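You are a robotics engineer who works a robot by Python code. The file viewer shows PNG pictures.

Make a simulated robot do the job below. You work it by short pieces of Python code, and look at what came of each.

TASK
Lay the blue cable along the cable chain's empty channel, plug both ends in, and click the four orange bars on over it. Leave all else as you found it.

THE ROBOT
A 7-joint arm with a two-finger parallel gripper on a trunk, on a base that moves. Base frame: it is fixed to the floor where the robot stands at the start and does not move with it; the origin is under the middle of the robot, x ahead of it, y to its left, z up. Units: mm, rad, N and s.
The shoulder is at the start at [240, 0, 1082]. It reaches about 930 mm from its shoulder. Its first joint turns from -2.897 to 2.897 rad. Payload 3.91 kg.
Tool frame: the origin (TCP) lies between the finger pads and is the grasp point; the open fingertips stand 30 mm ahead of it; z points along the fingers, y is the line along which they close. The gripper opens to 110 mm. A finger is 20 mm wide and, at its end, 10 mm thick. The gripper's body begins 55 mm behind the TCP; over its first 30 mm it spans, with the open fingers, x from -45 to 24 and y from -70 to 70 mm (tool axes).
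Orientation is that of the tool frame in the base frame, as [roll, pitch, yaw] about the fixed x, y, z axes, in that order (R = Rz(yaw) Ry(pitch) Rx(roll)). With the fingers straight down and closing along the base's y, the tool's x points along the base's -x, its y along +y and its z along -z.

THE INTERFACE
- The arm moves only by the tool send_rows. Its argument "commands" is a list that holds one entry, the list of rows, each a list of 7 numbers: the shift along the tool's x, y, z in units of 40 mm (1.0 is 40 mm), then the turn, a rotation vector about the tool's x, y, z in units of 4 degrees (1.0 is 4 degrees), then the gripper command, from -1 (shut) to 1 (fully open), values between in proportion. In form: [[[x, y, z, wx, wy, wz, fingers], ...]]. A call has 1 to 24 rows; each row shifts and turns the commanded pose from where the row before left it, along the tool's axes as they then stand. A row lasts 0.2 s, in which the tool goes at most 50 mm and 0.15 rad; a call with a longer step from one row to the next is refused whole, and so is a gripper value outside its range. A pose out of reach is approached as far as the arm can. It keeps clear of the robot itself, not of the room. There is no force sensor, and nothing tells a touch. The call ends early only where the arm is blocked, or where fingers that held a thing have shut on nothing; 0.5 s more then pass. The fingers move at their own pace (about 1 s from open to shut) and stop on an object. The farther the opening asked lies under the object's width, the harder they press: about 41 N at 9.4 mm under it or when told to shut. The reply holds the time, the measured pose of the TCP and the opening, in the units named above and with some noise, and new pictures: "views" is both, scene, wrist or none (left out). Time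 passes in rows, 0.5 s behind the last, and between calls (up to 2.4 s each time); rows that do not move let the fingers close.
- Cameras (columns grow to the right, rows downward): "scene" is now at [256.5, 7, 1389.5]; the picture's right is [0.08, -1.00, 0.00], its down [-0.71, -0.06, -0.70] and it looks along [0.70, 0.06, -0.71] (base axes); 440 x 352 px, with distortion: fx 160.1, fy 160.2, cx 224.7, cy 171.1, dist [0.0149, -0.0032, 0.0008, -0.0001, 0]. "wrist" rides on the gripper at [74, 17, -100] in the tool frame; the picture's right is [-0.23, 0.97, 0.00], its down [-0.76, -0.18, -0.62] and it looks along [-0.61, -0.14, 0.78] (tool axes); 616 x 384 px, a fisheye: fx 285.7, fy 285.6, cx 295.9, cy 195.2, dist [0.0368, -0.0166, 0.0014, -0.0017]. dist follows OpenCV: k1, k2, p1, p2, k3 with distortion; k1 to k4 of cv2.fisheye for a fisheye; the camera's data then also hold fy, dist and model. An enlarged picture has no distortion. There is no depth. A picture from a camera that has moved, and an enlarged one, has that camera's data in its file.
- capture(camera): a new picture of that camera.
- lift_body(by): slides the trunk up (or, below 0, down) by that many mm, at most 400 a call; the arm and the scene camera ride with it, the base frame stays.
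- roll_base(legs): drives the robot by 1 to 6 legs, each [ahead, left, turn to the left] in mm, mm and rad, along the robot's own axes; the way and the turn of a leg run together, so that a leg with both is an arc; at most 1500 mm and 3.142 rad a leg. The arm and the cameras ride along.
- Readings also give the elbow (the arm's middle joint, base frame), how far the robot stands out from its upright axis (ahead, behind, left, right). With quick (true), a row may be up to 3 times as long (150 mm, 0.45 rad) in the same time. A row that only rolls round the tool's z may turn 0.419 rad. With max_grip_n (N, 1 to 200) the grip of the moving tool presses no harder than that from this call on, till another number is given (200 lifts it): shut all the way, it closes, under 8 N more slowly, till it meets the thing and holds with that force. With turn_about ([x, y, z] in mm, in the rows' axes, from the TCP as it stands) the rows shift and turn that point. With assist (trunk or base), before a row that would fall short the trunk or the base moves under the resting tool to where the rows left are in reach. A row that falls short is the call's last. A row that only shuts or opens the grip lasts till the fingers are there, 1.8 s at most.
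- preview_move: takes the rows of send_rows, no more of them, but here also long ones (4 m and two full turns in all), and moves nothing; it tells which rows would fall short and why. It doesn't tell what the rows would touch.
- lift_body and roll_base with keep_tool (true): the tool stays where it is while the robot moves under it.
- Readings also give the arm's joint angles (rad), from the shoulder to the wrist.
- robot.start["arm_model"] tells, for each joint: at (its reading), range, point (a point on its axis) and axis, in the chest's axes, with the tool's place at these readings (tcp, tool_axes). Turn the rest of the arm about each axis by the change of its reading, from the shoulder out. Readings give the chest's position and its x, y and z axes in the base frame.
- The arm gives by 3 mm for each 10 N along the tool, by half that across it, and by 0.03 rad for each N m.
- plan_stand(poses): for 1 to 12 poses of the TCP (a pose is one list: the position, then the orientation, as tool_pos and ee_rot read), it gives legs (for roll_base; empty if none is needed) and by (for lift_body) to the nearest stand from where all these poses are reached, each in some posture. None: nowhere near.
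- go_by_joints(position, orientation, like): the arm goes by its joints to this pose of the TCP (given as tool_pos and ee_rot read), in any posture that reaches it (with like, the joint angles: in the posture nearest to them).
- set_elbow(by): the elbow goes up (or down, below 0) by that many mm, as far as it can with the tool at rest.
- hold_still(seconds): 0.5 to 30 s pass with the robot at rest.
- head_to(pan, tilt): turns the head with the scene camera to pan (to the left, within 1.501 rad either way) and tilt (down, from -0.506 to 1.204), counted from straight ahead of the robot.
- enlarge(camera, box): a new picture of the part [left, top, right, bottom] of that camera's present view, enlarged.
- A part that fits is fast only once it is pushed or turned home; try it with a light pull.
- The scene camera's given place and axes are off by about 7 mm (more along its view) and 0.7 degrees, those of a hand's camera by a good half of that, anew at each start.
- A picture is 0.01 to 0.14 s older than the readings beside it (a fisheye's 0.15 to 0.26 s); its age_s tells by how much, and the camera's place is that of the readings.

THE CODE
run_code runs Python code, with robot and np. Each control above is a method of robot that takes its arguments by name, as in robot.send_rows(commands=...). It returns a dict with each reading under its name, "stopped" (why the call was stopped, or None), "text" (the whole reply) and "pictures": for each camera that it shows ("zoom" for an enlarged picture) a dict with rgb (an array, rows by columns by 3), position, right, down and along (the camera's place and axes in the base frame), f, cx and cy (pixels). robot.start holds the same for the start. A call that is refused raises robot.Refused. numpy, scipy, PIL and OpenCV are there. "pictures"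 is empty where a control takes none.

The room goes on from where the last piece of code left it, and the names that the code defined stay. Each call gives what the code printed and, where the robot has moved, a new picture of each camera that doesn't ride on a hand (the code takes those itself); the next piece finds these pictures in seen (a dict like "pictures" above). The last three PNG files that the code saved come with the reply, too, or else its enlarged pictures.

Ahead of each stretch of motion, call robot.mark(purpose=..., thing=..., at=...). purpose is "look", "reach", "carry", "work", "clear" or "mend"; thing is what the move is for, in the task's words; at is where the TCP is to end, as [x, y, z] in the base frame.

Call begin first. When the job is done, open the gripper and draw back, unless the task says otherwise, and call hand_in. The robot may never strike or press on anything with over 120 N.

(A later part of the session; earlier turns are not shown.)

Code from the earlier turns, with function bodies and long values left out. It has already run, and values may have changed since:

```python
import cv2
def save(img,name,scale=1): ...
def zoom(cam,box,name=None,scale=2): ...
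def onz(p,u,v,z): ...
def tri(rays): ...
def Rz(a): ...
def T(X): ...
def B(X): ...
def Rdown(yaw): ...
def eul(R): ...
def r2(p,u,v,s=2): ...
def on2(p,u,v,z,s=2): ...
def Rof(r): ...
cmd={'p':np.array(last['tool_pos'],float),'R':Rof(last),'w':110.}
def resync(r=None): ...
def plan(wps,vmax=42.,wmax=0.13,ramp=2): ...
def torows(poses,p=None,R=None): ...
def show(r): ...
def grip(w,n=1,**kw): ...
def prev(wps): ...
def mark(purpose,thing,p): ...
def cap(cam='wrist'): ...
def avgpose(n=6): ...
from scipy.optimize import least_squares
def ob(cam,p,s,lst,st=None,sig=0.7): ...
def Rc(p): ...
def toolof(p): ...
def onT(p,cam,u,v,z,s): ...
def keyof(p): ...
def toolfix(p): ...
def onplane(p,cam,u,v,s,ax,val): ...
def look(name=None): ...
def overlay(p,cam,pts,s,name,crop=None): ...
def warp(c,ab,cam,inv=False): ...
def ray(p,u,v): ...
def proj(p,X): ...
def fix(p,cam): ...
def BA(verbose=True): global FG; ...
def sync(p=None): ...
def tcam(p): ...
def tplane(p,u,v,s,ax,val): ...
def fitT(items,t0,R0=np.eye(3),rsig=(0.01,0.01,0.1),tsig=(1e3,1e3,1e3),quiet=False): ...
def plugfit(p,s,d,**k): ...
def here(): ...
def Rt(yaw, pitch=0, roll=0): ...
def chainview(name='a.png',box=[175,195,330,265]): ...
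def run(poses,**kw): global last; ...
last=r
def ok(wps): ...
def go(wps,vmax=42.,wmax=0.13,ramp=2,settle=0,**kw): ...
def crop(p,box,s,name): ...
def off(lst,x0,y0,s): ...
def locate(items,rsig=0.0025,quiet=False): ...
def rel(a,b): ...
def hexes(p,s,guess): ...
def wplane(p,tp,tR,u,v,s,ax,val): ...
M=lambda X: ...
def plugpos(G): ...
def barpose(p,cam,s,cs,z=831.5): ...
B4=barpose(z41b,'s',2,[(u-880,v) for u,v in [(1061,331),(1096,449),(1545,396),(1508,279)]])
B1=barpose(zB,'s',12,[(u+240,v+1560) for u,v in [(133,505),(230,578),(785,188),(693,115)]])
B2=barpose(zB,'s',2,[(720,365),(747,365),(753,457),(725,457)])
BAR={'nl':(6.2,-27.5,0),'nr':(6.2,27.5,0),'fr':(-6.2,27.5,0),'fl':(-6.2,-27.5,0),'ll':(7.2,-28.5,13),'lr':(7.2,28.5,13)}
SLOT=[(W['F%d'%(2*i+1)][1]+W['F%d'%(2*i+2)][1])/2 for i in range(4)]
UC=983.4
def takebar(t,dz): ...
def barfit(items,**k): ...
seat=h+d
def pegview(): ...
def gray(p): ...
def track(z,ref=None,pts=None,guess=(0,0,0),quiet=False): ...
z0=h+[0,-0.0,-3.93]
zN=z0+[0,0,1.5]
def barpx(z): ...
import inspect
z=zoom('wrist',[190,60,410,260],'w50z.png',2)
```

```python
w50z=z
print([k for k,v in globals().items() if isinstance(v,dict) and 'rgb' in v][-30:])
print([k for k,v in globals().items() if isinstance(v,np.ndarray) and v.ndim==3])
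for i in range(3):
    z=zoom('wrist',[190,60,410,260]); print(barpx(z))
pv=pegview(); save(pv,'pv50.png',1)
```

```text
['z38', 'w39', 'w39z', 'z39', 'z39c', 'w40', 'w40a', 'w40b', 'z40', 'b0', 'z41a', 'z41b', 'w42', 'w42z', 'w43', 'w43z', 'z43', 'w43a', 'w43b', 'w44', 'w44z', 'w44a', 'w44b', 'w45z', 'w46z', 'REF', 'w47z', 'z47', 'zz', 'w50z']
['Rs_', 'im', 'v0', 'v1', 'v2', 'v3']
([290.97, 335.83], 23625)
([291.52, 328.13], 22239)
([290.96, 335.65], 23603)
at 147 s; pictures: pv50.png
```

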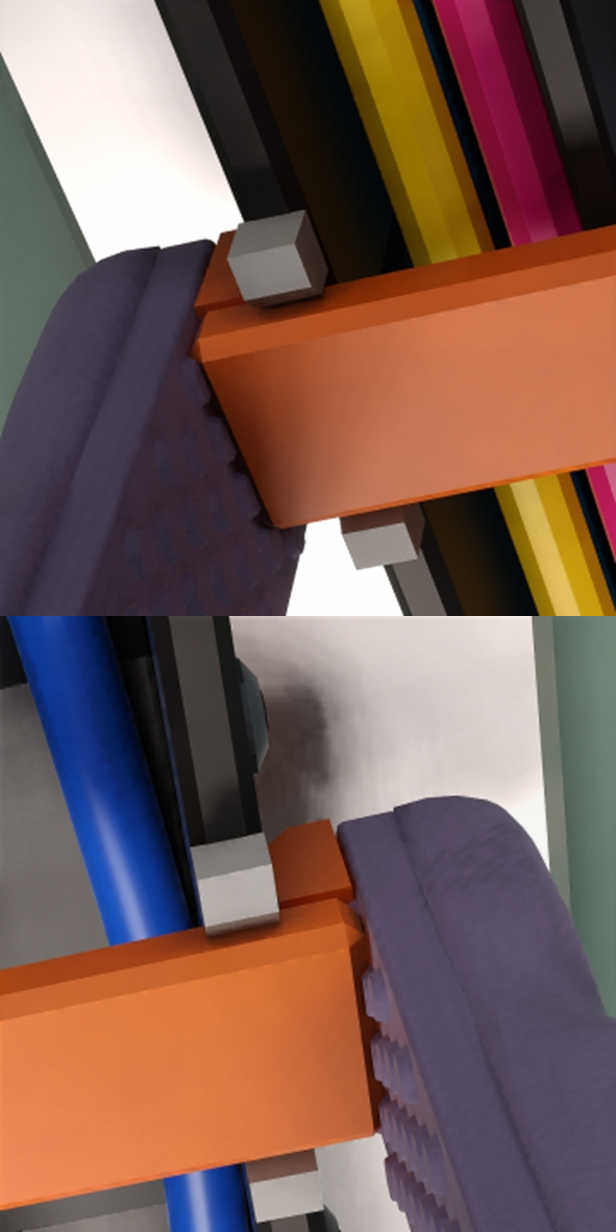

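```python
LIM=[25]
def run(poses,**kw):
    global last
    for i in range(0,len(poses),24):
        ch=poses[i:i+24]
        r=robot.send_rows(commands=[torows(ch)],**kw); last=r
        cmd['p'],cmd['R'],cmd['w']=ch[-1]
        show(r)
        if r['stopped'] or np.linalg.norm(cmd['p']-r['tool_pos'])>LIM[0]:
            print('SHORT',r['text']); raise RuntimeError('move fell short')
    return r
def zs(p,dzs,w=0,**kw): return run([(B(np.array(p)+[0,0,d]),cmd['R'],w) for d in dzs],**kw)
mark('work','orange bar',zN+[0,0,4])
zs(zN,[-8,-3,-1])
z=zoom('wrist',[190,60,410,260]); track(z)
zs(zN,[0,1,2,3,4,4],max_grip_n=2)
w51z=zoom('wrist',[190,60,410,260],'w51z.png',2); track(w51z,guess=(0,0,2))
pv51=pegview(); save(np.hstack([pv,pv51]),'pv51.png',1)
```

```text
t 148.0 pos [982.5 -89.7 874. ] err [-0.8  1.3  3. ] angerr [-0.0, -0.09, -0.01] w 56.0 stopped None q [-1.34, 1.372, 1.735, 2.227, -1.312, -1.564, -2.478] elbow [ 732.4  172.2 1090.7]
shift [0.05, -0.0, 0.37] rot [-0.05, 0.04, 0.25] ncc 1.0 rms 0.04
t 149.4 pos [982.  -92.8 876.9] err [-1.2 -1.7  0.9] angerr [0.06, 0.03, -0.01] w 56.4 stopped None q [-1.337, 1.375, 1.728, 2.231, -1.319, -1.571, -2.485] elbow [ 736.9  170.  1092. ]
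shift [-0.18, -0.04, 0.91] rot [0.14, 0.27, 0.38] ncc 0.99 rms 0.1
at 149 s; pictures: scene, w51z.png, pv51.png
```

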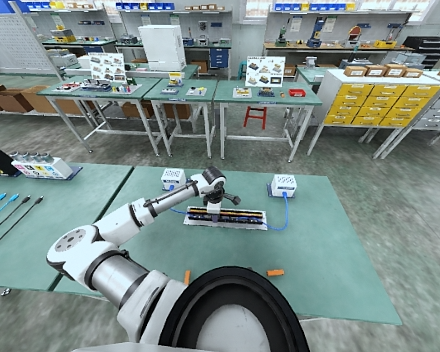

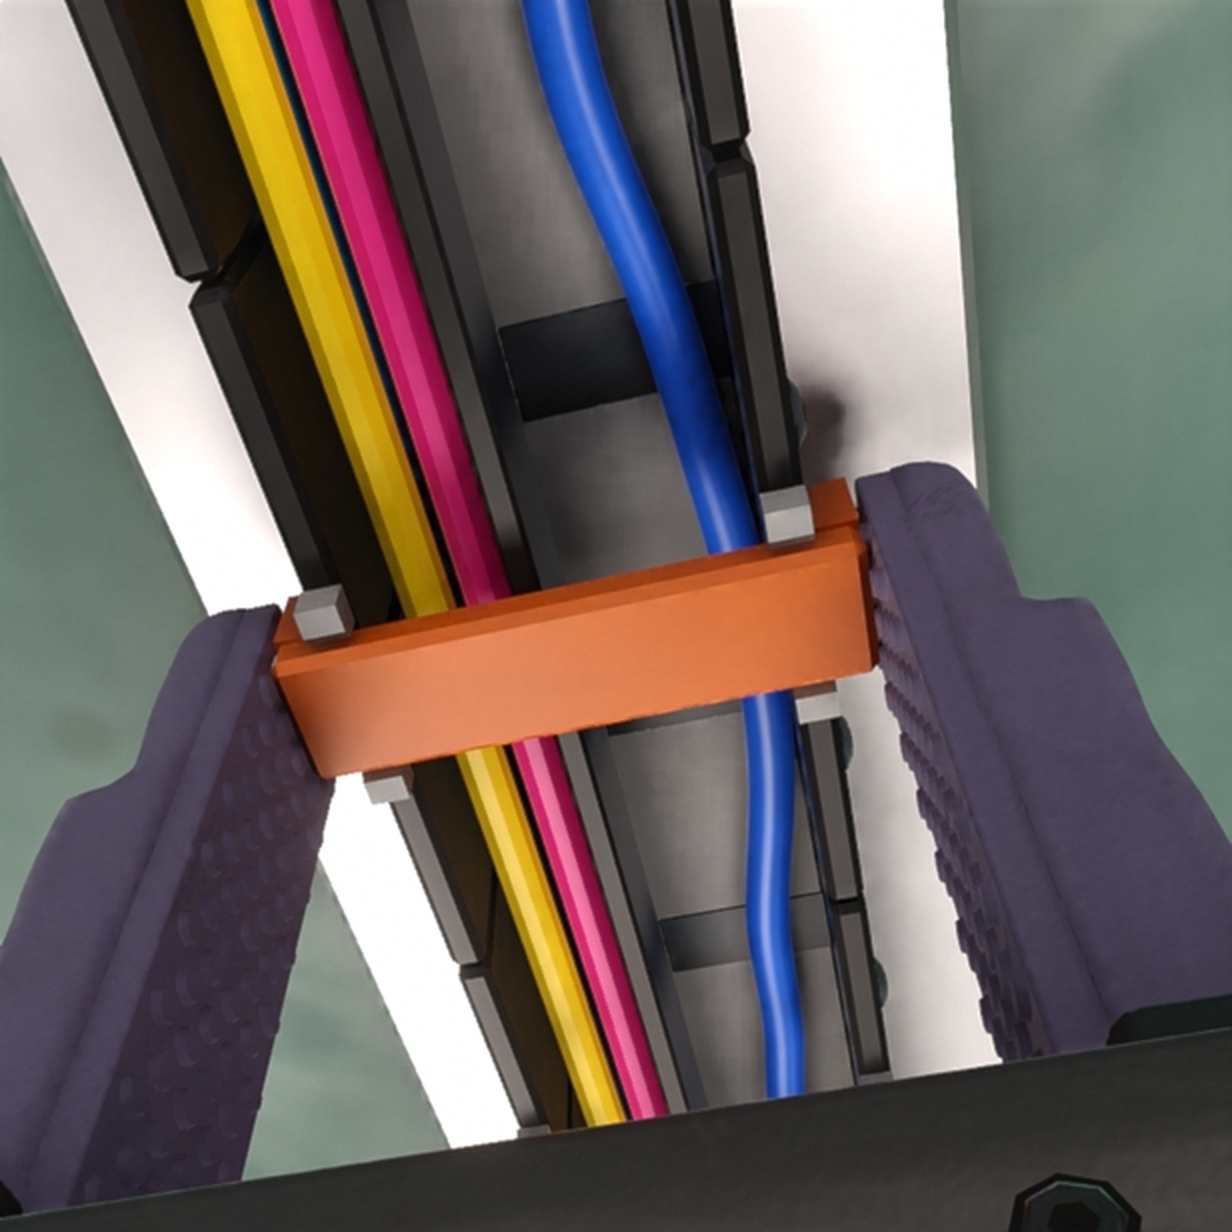

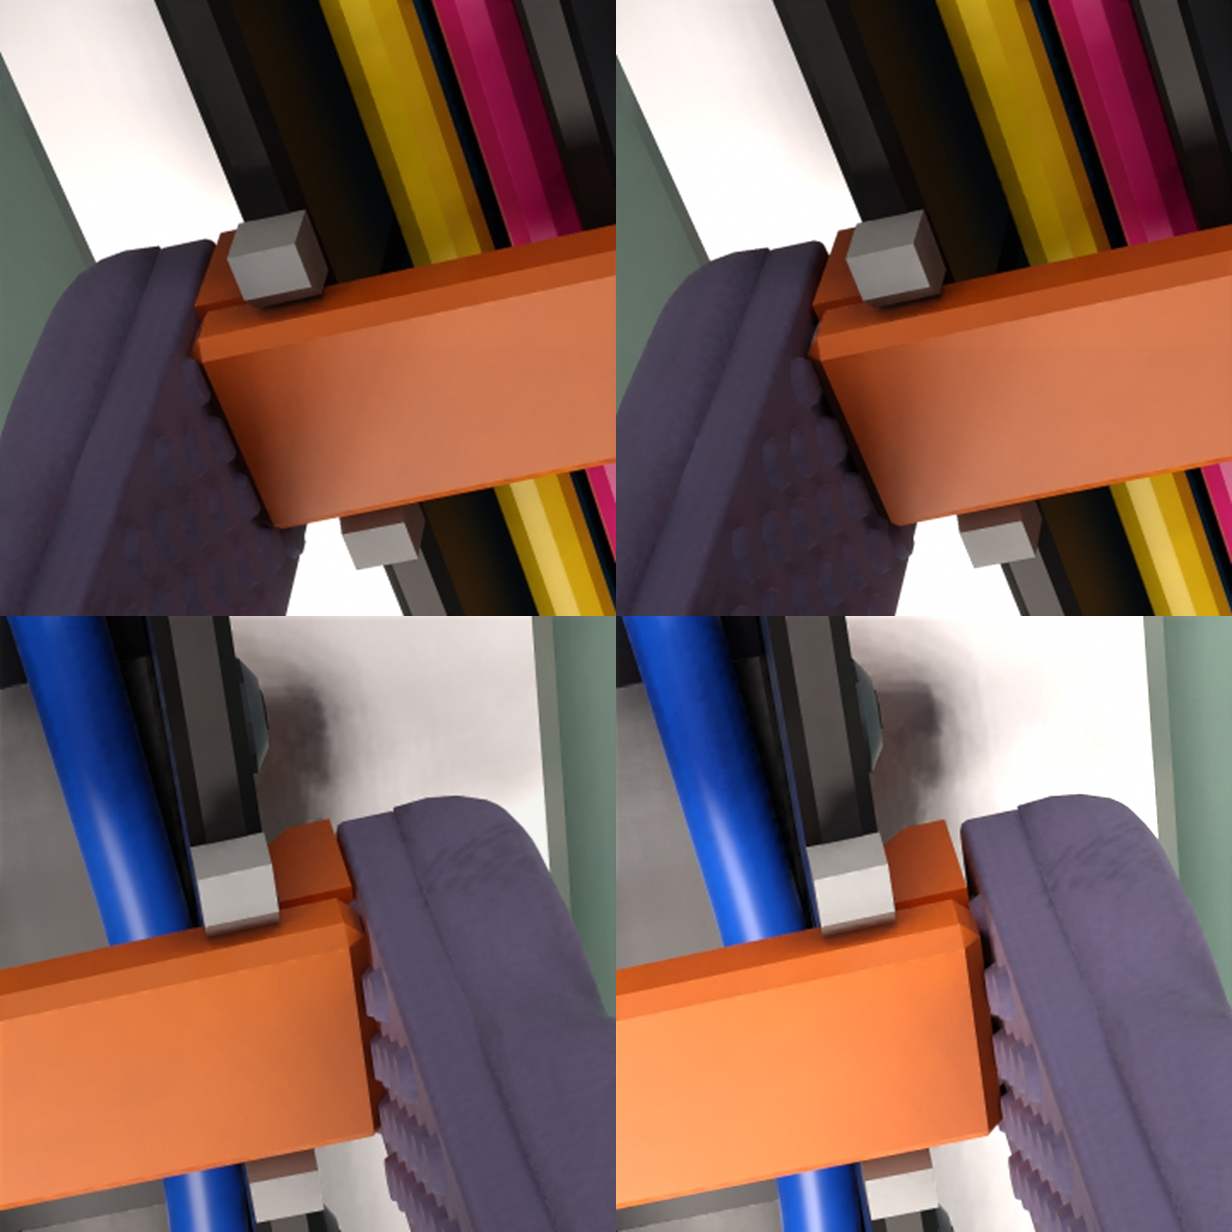

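```python
mark('work','orange bar',zN+[0,0,7])
zs(zN,[5,6,7,7])
w52z=zoom('wrist',[190,60,410,260]); track(w52z,guess=(0,0,3))
pv52=pegview(); save(np.hstack([pv51,pv52]),'pv52.png',1)
```

```text
t 150.4 pos [982.8 -91.5 880.4] err [-0.4 -0.5  1.4] angerr [0.06, 0.03, -0.01] w 56.4 stopped None q [-1.337, 1.377, 1.719, 2.232, -1.326, -1.574, -2.485] elbow [ 733.8  175.6 1090. ]
shift [-0.97, 0.25, 6.3] rot [0.03, 0.18, 0.33] ncc 0.99 rms 0.06
at 150 s; pictures: scene, pv52.png
```

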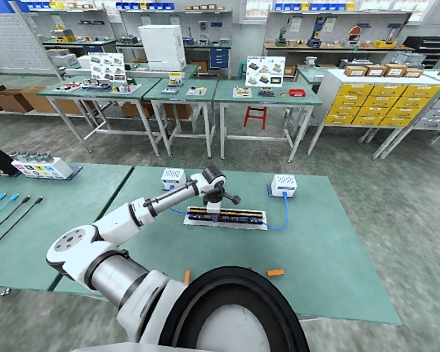

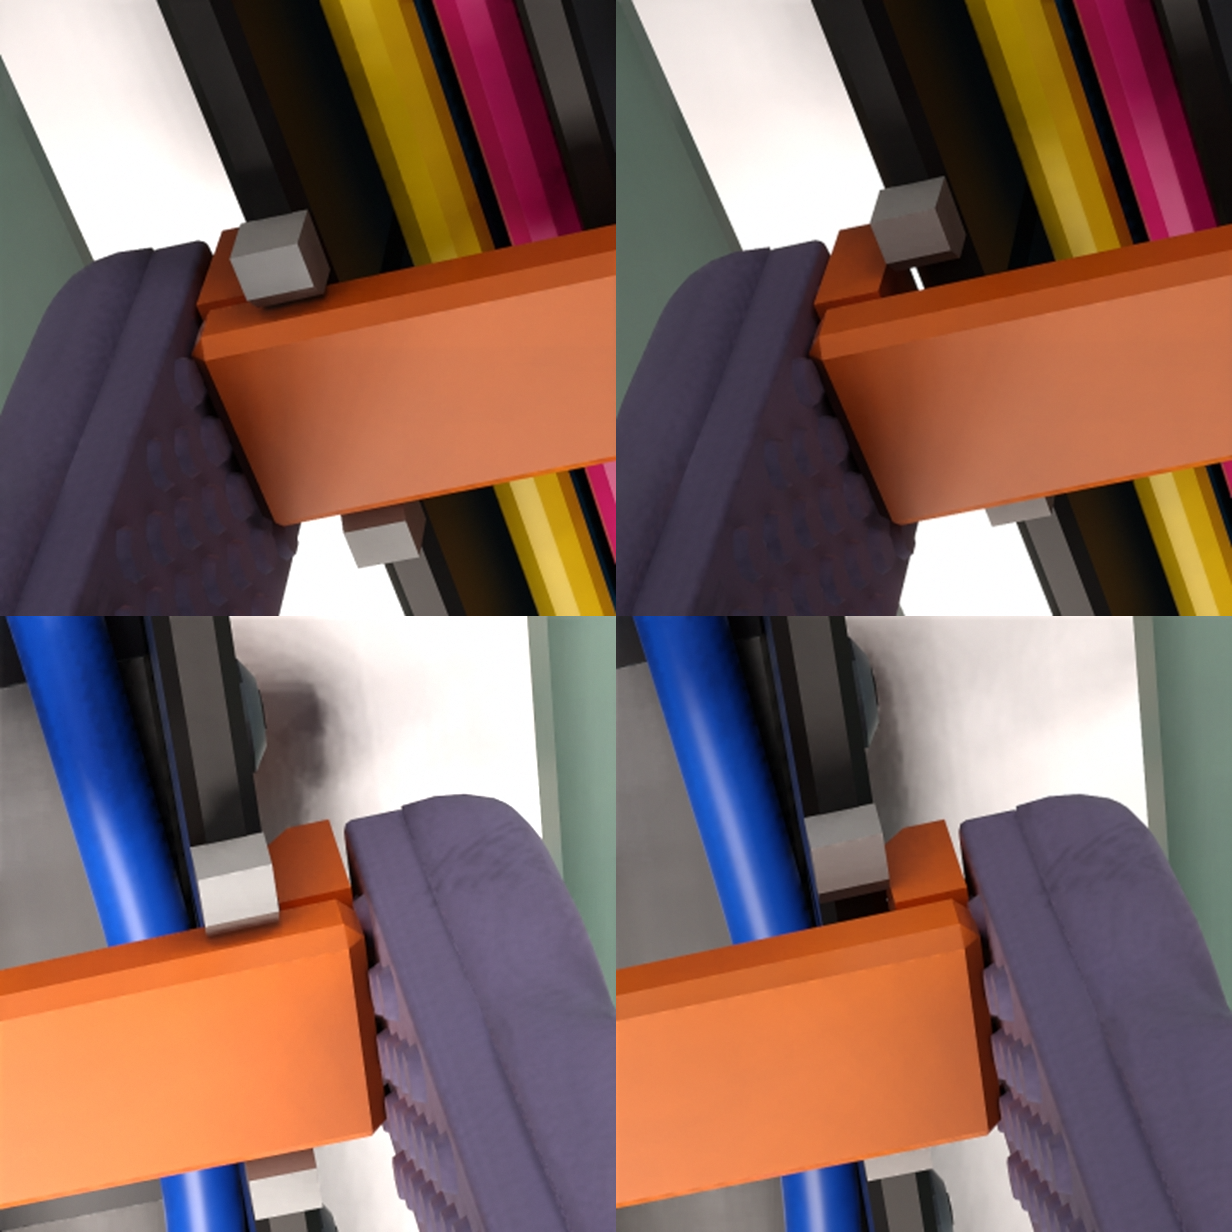

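```python
mark('mend','orange bar',zN+[0,0,3])
zs(zN,[12,19,22,19,13,8,5,3,3,3,3,3],max_grip_n=200)
w53z=zoom('wrist',[190,60,410,260]); track(w53z,guess=(0,0,3))
pv53=pegview(); save(np.hstack([pv,pv53]),'pv53.png',1)
```

```text
t 152.9 pos [982.3 -91.4 876. ] err [-0.9 -0.4  1. ] angerr [-0.11, -0.09, -0.07] w 55.8 stopped None q [-1.34, 1.374, 1.73, 2.229, -1.319, -1.564, -2.48] elbow [ 735.3  173.1 1093.6]
shift [-0.63, 0.09, 3.82] rot [0.04, -0.03, 0.31] ncc 1.0 rms 0.04
at 153 s; pictures: scene, pv53.png
```

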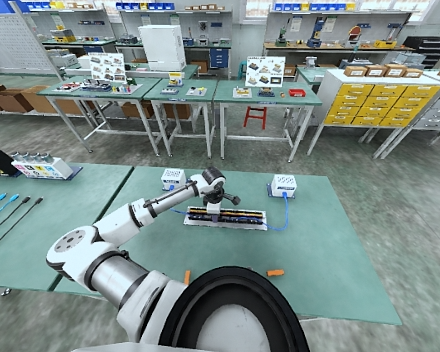

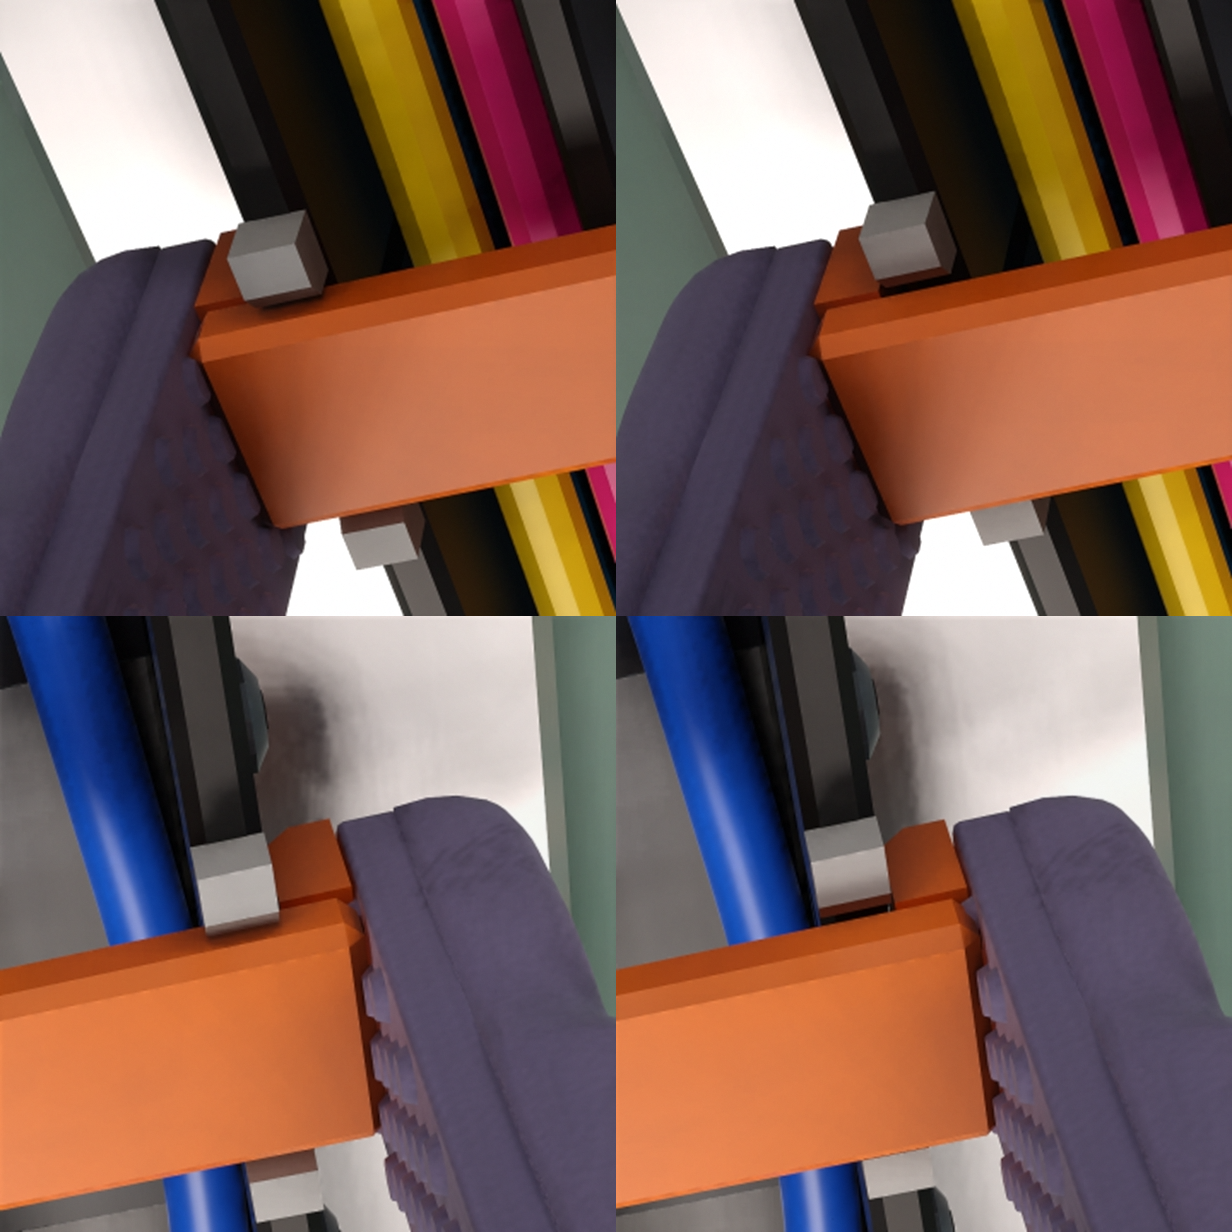

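```python
mark('mend','orange bar',zN+[0,0,3])
zs(zN,[3,3,3,3,3],w=62)
w54z=zoom('wrist',[190,60,410,260]); track(w54z,guess=(0,0,3))
pv54=pegview(); save(np.hstack([pv,pv54]),'pv54.png',1)
```

```text
t 154.5 pos [982.3 -91.4 876. ] err [-0.9 -0.4  1. ] angerr [-0.11, -0.09, -0.07] w 61.9 stopped None q [-1.34, 1.374, 1.73, 2.229, -1.319, -1.564, -2.48] elbow [ 735.3  173.1 1093.6]
shift [-0.62, 0.08, 3.82] rot [0.04, -0.02, 0.31] ncc 1.0 rms 0.04
at 155 s; pictures: scene, pv54.png
```

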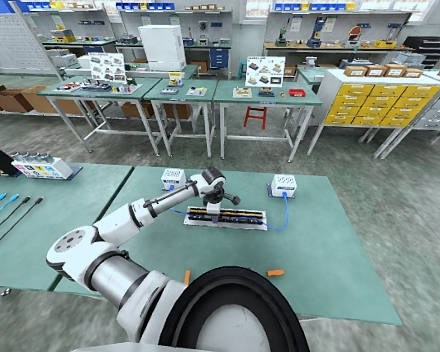

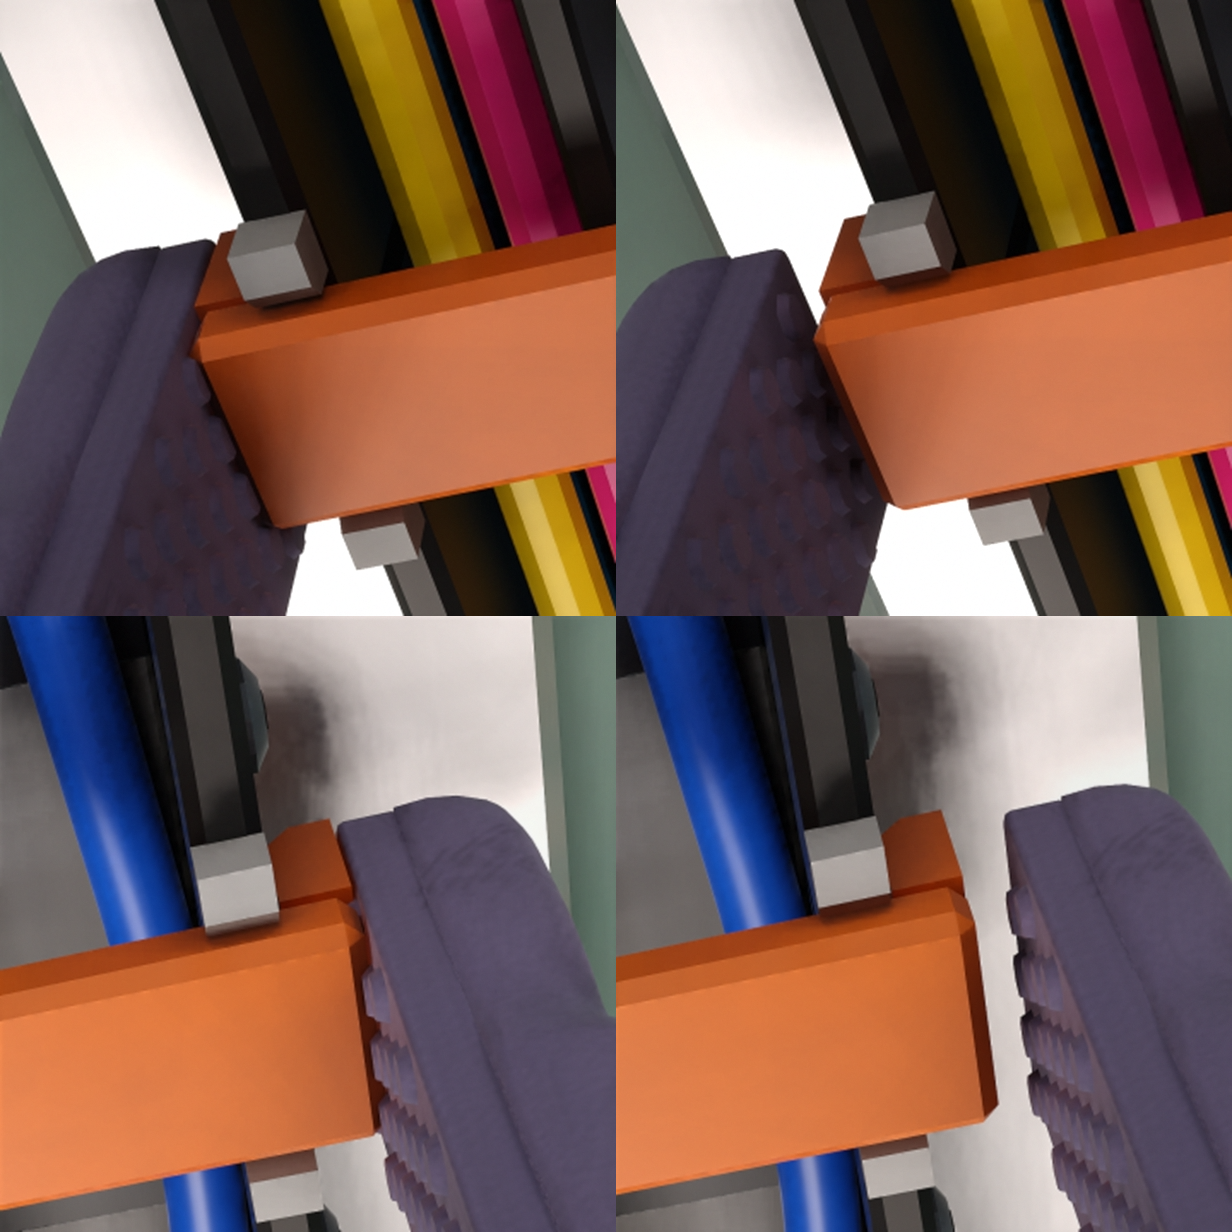

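```python
pa=zoom('wrist',[222,135,272,185]);pb=zoom('wrist',[318,115,368,165])
def tm(im0,im1,u,v,r=22,m=40):
    a=im0[v-r:v+r+1,u-r:u+r+1].astype(np.float32);b=im1[v-r-m:v+r+m+1,u-r-m:u+r+m+1].astype(np.float32)
    res=cv2.matchTemplate(b,a,cv2.TM_CCOEFF_NORMED);j,i=np.unravel_index(res.argmax(),res.shape);return i-m,j-m,float(res.max())
def cr(im,u,v,r=40,s=4): return cv2.resize(im[v-r:v+r,u-r:u+r],None,fx=s,fy=s,interpolation=cv2.INTER_CUBIC)
pts=[(205,345),(280,515),(345,925),(372,1125)]
save(np.vstack([np.hstack([cr(im,*p) for p in pts]) for im in (pv52,pv54)]),'cmp.png',1)
```

```text
at 155 s; pictures: cmp.png
```

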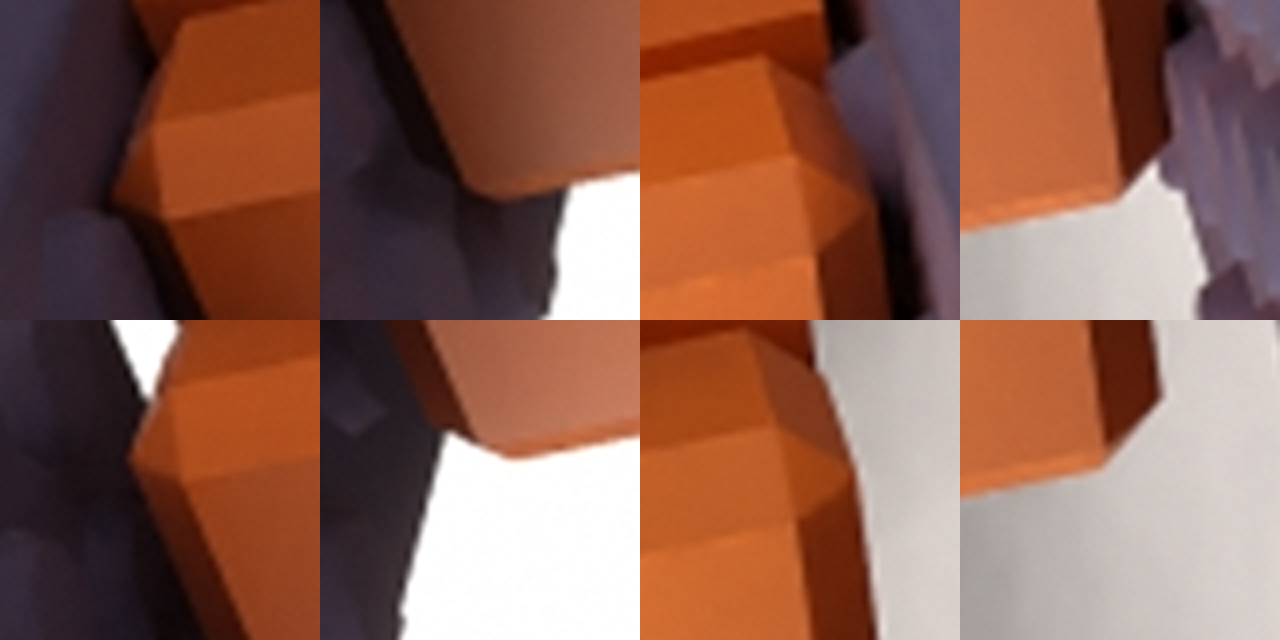

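```python
qa,qb=tcam(pa),tcam(pb)
def barshift(d,z0=19.0):
    it=[(qa,'nl'),(qa,'fl'),(qb,'nr'),(qb,'fr')]
    f=lambda x:np.ravel([proj(q,np.array(BAR[n])+[0,0,z0]+x)-proj(q,np.array(BAR[n])+[0,0,z0])-np.array(e) for (q,n),e in zip(it,d)])
    s=least_squares(f,np.zeros(3));print(np.round(s.x,2).tolist(),np.round(s.fun,2).tolist(),np.sqrt(np.diag(np.linalg.inv(s.jac.T@s.jac)))*.5);return s.x
barshift([(5.5,-15),(4.3,-15.2),(-4.5,-14),(-4.3,-13)])
for p in [(275,245),(385,545),(232,880),(285,1200)]: print(tm(pv,pv54,*p,r=16,m=min(30,1232-p[1]-17)) )
print(tm(pv,pv54,240,235),tm(pv,pv54,300,215),tm(pv,pv54,195,845),tm(pv,pv54,258,835))
```

```text
[-0.08, 0.01, 1.71] [-0.21, 0.59, 0.05, -0.04, 0.18, 0.77, -0.03, -1.36] [0.  0.  0.1]
(np.int64(14), np.int64(-20), 0.9933837652206421)
(np.int64(-1), np.int64(-22), 0.7812944650650024)
(np.int64(-16), np.int64(-15), 0.9947983622550964)
(np.int64(14), np.int64(10), 0.2969519793987274)
(np.int64(15), np.int64(-17), 0.956562340259552) (np.int64(13), np.int64(-19), 0.9953668117523193) (np.int64(-3), np.int64(-17), 0.9903953671455383) (np.int64(-4), np.int64(-16), 0.9858665466308594)
at 155 s; pictures: none, as the robot has not moved
```

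```python
mark('work','orange bar',zN+[0,0,1.5])
zs(zN,[3,3,3],w=0)
zM=zN+np.array([0,0.5,0])
zs(zM,[1,-1,-1,-1,-1,-1])
z=zoom('wrist',[190,60,410,260]); track(z,guess=(0,0,2))
zs(zM,[-5,-8,-8,-8,-8])
z=zoom('wrist',[190,60,410,260]); track(z,guess=(0,0,2))
pv55=pegview(); save(np.hstack([pv54,pv55]),'pv55.png',1)
```

```text
t 155.7 pos [982.3 -91.4 876. ] err [-0.9 -0.4  1. ] angerr [-0.11, -0.09, -0.07] w 55.8 stopped None q [-1.34, 1.374, 1.73, 2.229, -1.319, -1.564, -2.48] elbow [ 735.3  173.1 1093.6]
t 157.0 pos [982.2 -89.4 875.9] err [-1.   1.2  4.9] angerr [-0.11, 0.03, -0.07] w 55.8 stopped None q [-1.34, 1.37, 1.733, 2.225, -1.316, -1.564, -2.477] elbow [ 732.1  173.8 1090.7]
shift [-0.32, 0.0, 2.61] rot [0.06, -0.03, 0.26] ncc 1.0 rms 0.04
t 158.1 pos [982.1 -89.4 875.9] err [-1.1  1.2 11.9] angerr [-0.11, -0.21, -0.07] w 55.8 stopped None q [-1.34, 1.368, 1.733, 2.225, -1.312, -1.564, -2.477] elbow [ 733.5  171.1 1092.2]
shift [-0.32, -0.0, 2.61] rot [-0.07, -0.06, 0.29] ncc 1.0 rms 0.03
at 158 s; pictures: scene, pv55.png
```

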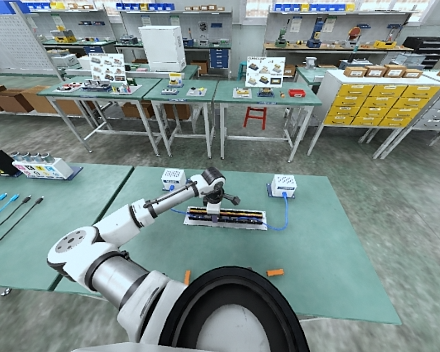

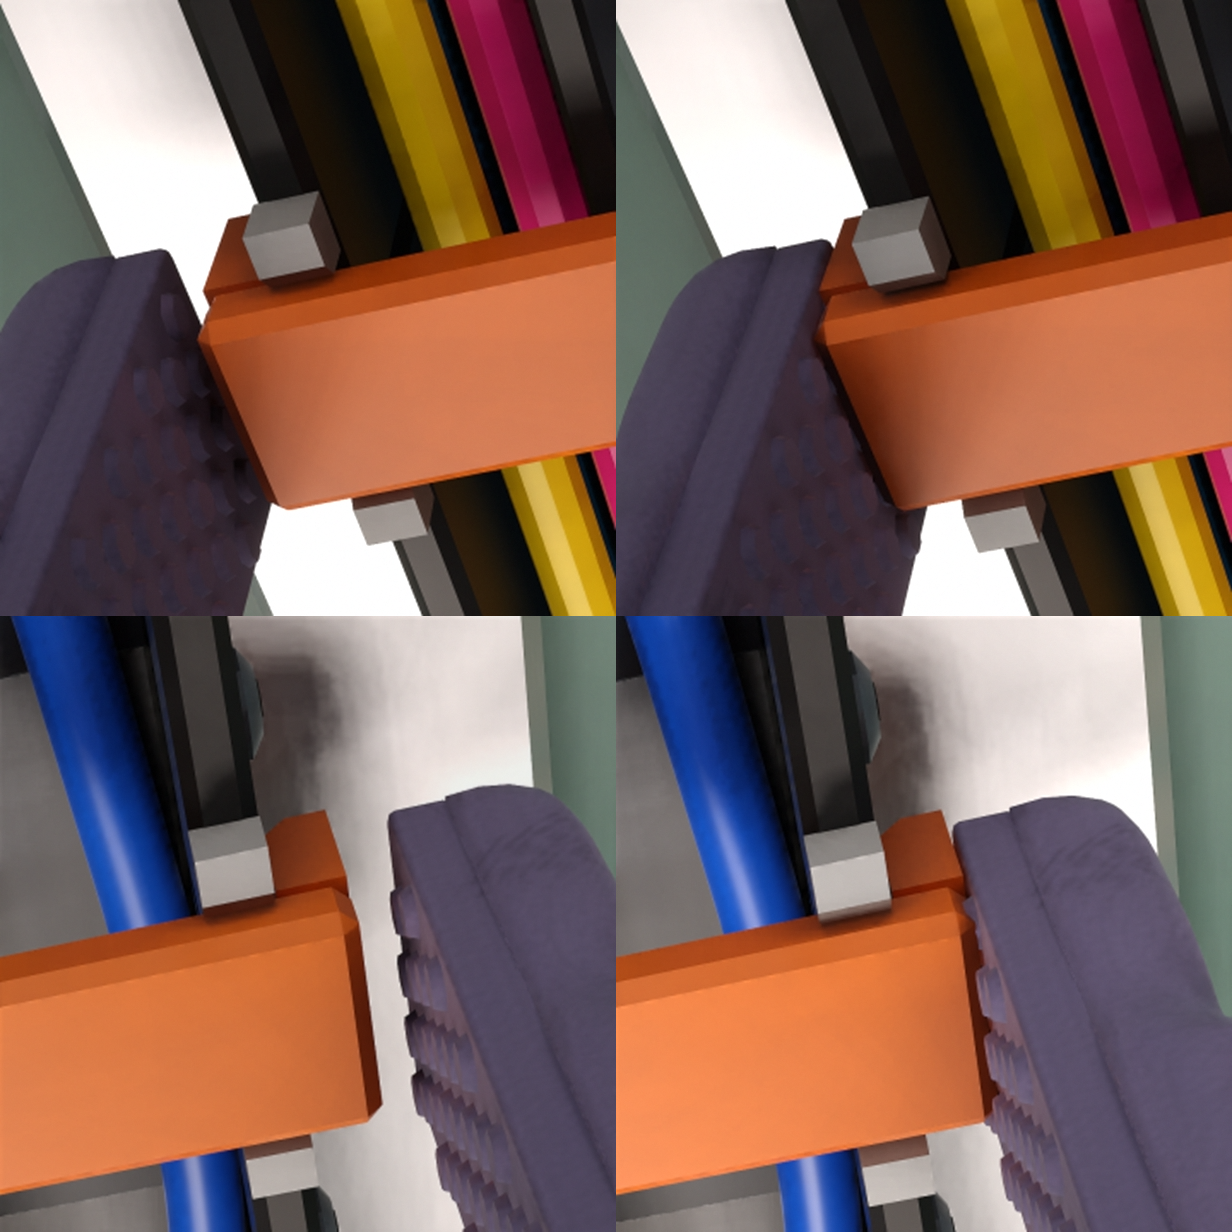

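```python
mark('clear','orange bar',zM+[0,0,1.5])
zs(zM,[-3,1.5])
zs(zM,[1.5,1.5,1.5],w=66)
z=zoom('wrist',[190,60,410,260]); track(z,guess=(0,0,2))
pv56=pegview(); save(np.hstack([pv55,pv56]),'pv56.png',1)
pts=[(210,330),(285,500),(340,912),(368,1112)]
save(np.vstack([np.hstack([cr(im,*p) for p in pts]) for im in (pv54,pv55,pv56)]),'cmp.png',1)
print(tm(pv55,pv56,280,235),tm(pv55,pv56,258,830))
```

```text
t 158.8 pos [982.1 -89.4 875.9] err [-1.1  1.2  2.4] angerr [-0.11, -0.09, -0.07] w 55.8 stopped None q [-1.342, 1.368, 1.73, 2.227, -1.316, -1.567, -2.478] elbow [ 733.5  171.1 1092.2]
t 160.0 pos [981.6 -91.6 874.8] err [-1.6 -1.1  1.3] angerr [-0.11, -0.09, -0.07] w 65.9 stopped None q [-1.34, 1.367, 1.733, 2.227, -1.311, -1.566, -2.48] elbow [ 732.4  170.6 1087.5]
shift [-1.03, -0.07, 1.44] rot [-0.0, -0.02, 0.29] ncc 1.0 rms 0.03
(np.int64(-3), np.int64(22), 0.9919129014015198) (np.int64(3), np.int64(20), 0.9935401678085327)
at 160 s; pictures: scene, pv56.png, cmp.png
```

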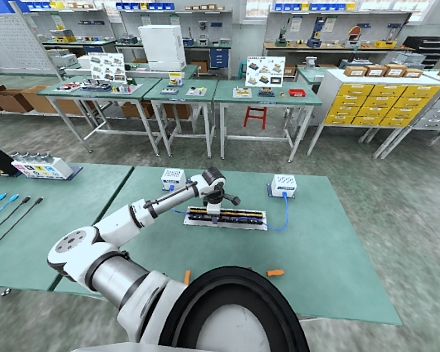

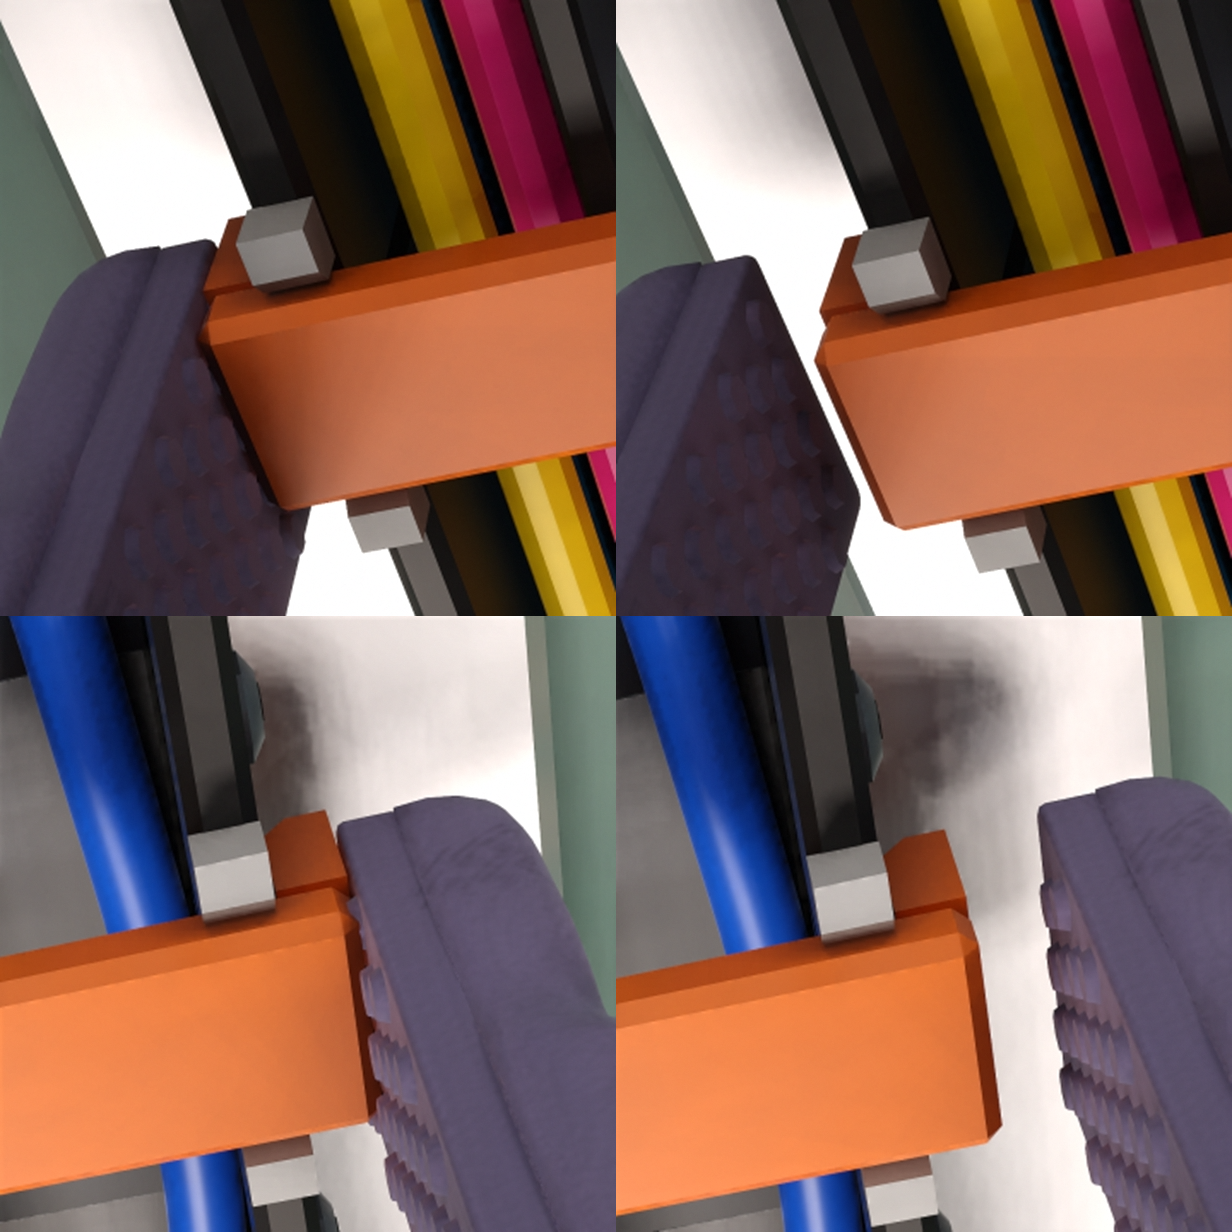

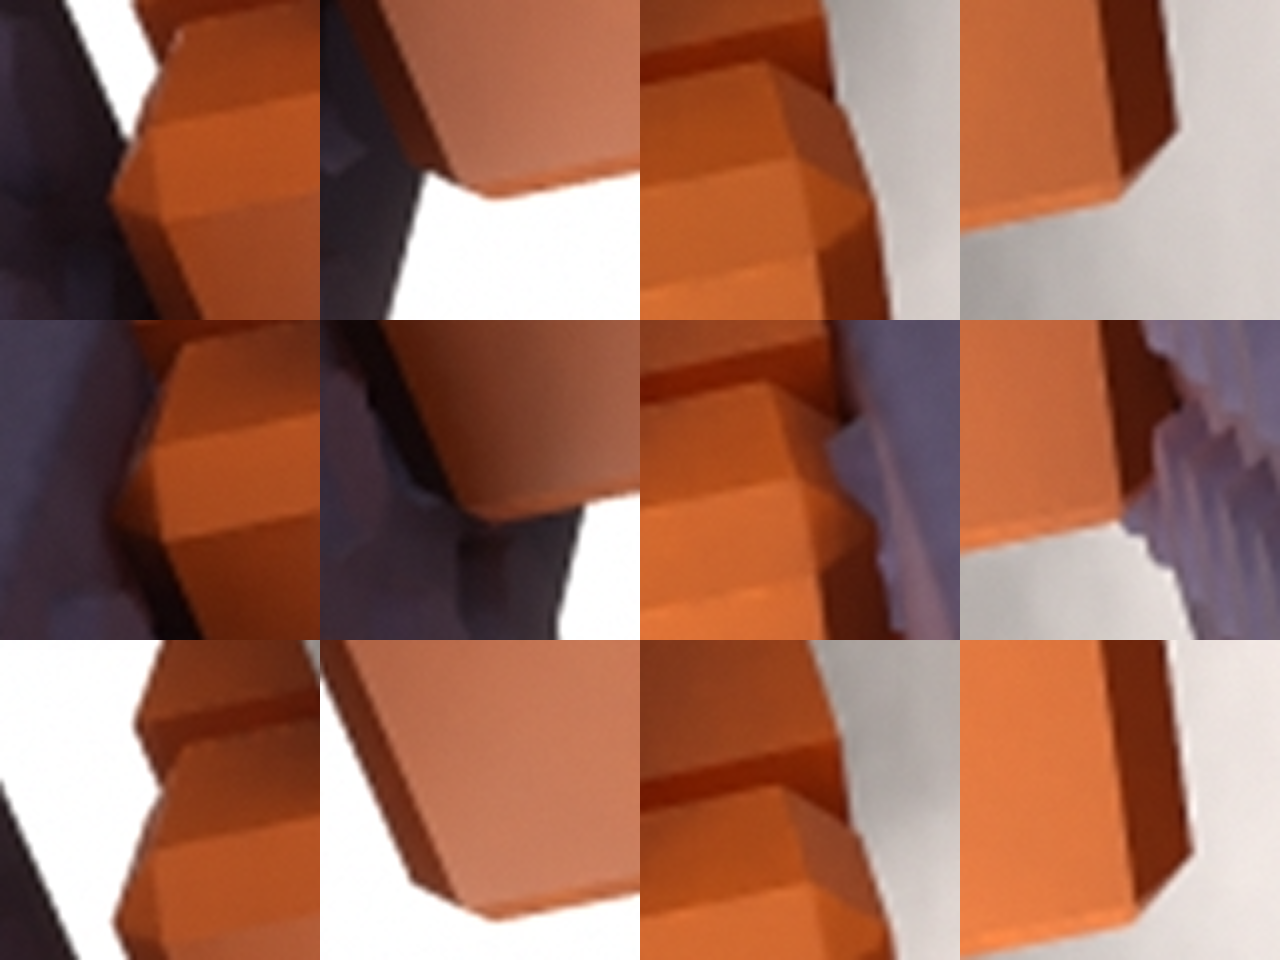

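```python
print(T(Rt(90)[:,0]),T(Rt(90)[:,1]))
up=(zM+[0,0,40],None,74)
for nm,(c,ax),sl in (('B4',B4,3),('B2',B2,2),('B1',B1,0)):
    yaw=(ax-90)%180
    wp=[up,(np.array([c[0],c[1],912]),Rt(yaw),74),(np.array([c[0],c[1],850]),None,74),(np.array([c[0],c[1],912]),None,74),(np.array([UC,SLOT[sl],905]),Rt(90),0),(np.array([UC,SLOT[sl],862]),None,0)]
    print(nm,c,yaw,ok(wp))
s=zoom('scene',[130,150,330,310],'s57.png',3)
```

```text
[-0. -1.  0.] [-1.  0.  0.]
would fall short: row 2, 3, 4, 5 (row 2: joint 4 at its end (1 is at the shoulder); short by 143.0 mm and 0.646 rad; another posture of the arm reaches the last pose; with assist the robot looks for a place from which the rows are in reach)
B4 [ 785.9 -319.9  831.5] 9.792399781793435 False
would fall short: row 2, 3, 4, 5 (row 2: joint 4 at its end (1 is at the shoulder); short by 131.0 mm and 0.017 rad; another posture of the arm reaches the last pose; with assist the robot looks for a place from which the rows are in reach)
B2 [739.3 -17.8 831.5] 92.21321558406186 False
B1 [800.3 288.6 831.5] 52.94860847794354 True
at 160 s; pictures: scene, s57.png
```

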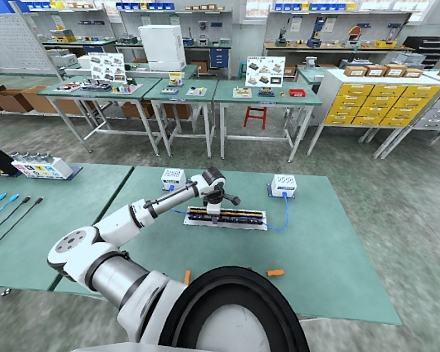

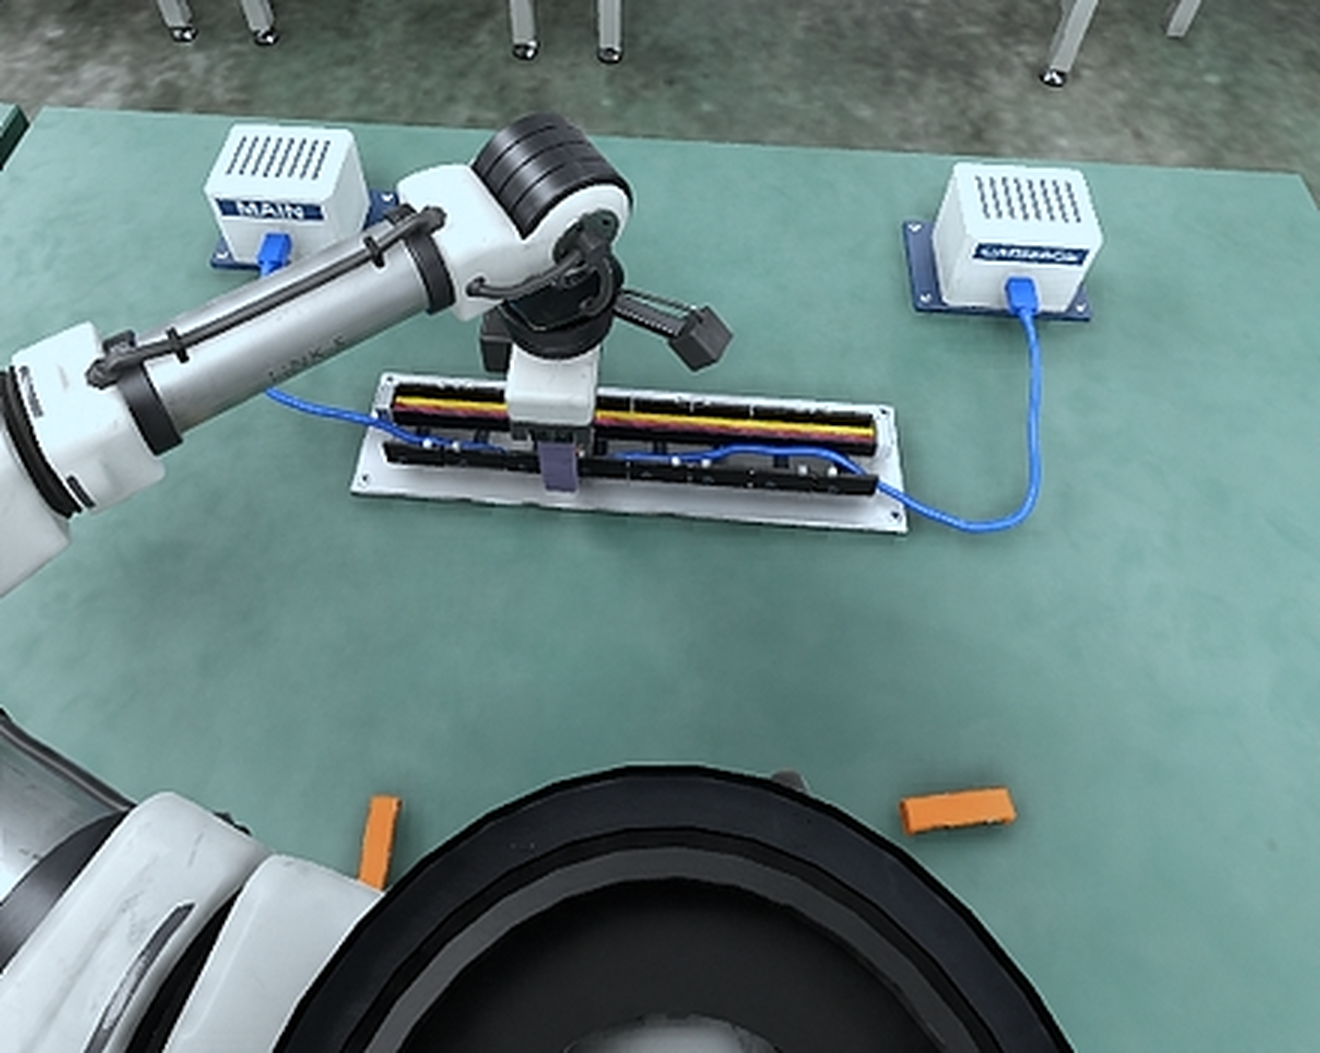

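```python
am=robot.start['arm_model'];print(am)
for back in (170,190,210):
    o=np.array([back,0,0.])
    wp=[(zM+[0,0,40],None,74)]
    for nm,(c,ax),sl in (('B2',B2,2),('B4',B4,3),('B1',B1,0)):
        yaw=(ax-90)%180
        wp+=[(np.array([c[0],c[1],912])+o,Rt(yaw),74),(np.array([c[0],c[1],850])+o,None,74),(np.array([c[0],c[1],912])+o,None,74),(np.array([UC,SLOT[sl],905])+o,Rt(90),0),(np.array([UC,SLOT[sl],862])+o,None,0),(np.array([UC,SLOT[sl],905])+o,None,0)]
    print(back,ok(wp))
```

```text
{'at': [0.24941, 1.53641, 1.24075, 2.05896, -1.69873, -1.87763, -2.32251], 'range': [[-2.86234, 2.86234], [-1.15192, 2.16421], [-2.56563, 2.56563], [0.03491, 2.56563], [-2.86234, 2.86234], [-2.00713, 2.00713], [-3.00197, 3.00197]], 'point': [[100.0, 0.0, 100.0], [100.0, 0.0, 0.0], [204.6, -26.6, -3.7], [440.8, -121.3, -1.0], [392.3, -224.4, 38.1], [233.0, -394.9, 112.1], [233.0, -394.9, 42.1]], 'axis': [[0.0, 0.0, -1.0], [-0.2469, -0.9691, 0.0], [0.9685, -0.2467, -0.0344], [-0.1115, -0.3059, -0.9455], [-0.6509, -0.6965, 0.3021], [-0.7306, 0.6828, 0.0001], [-0.0001, 0.0, -1.0]], 'slides': [False, False, False, False, False, False, False], 'tcp': [232.9, -394.9, -92.9], 'tool_axes': [[-1.0, -0.0002, 0.0001], [-0.0002, 1.0, 0.0], [-0.0001, 0.0, -1.0]]}
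170 True
190 True
210 True
at 160 s; pictures: scene
```

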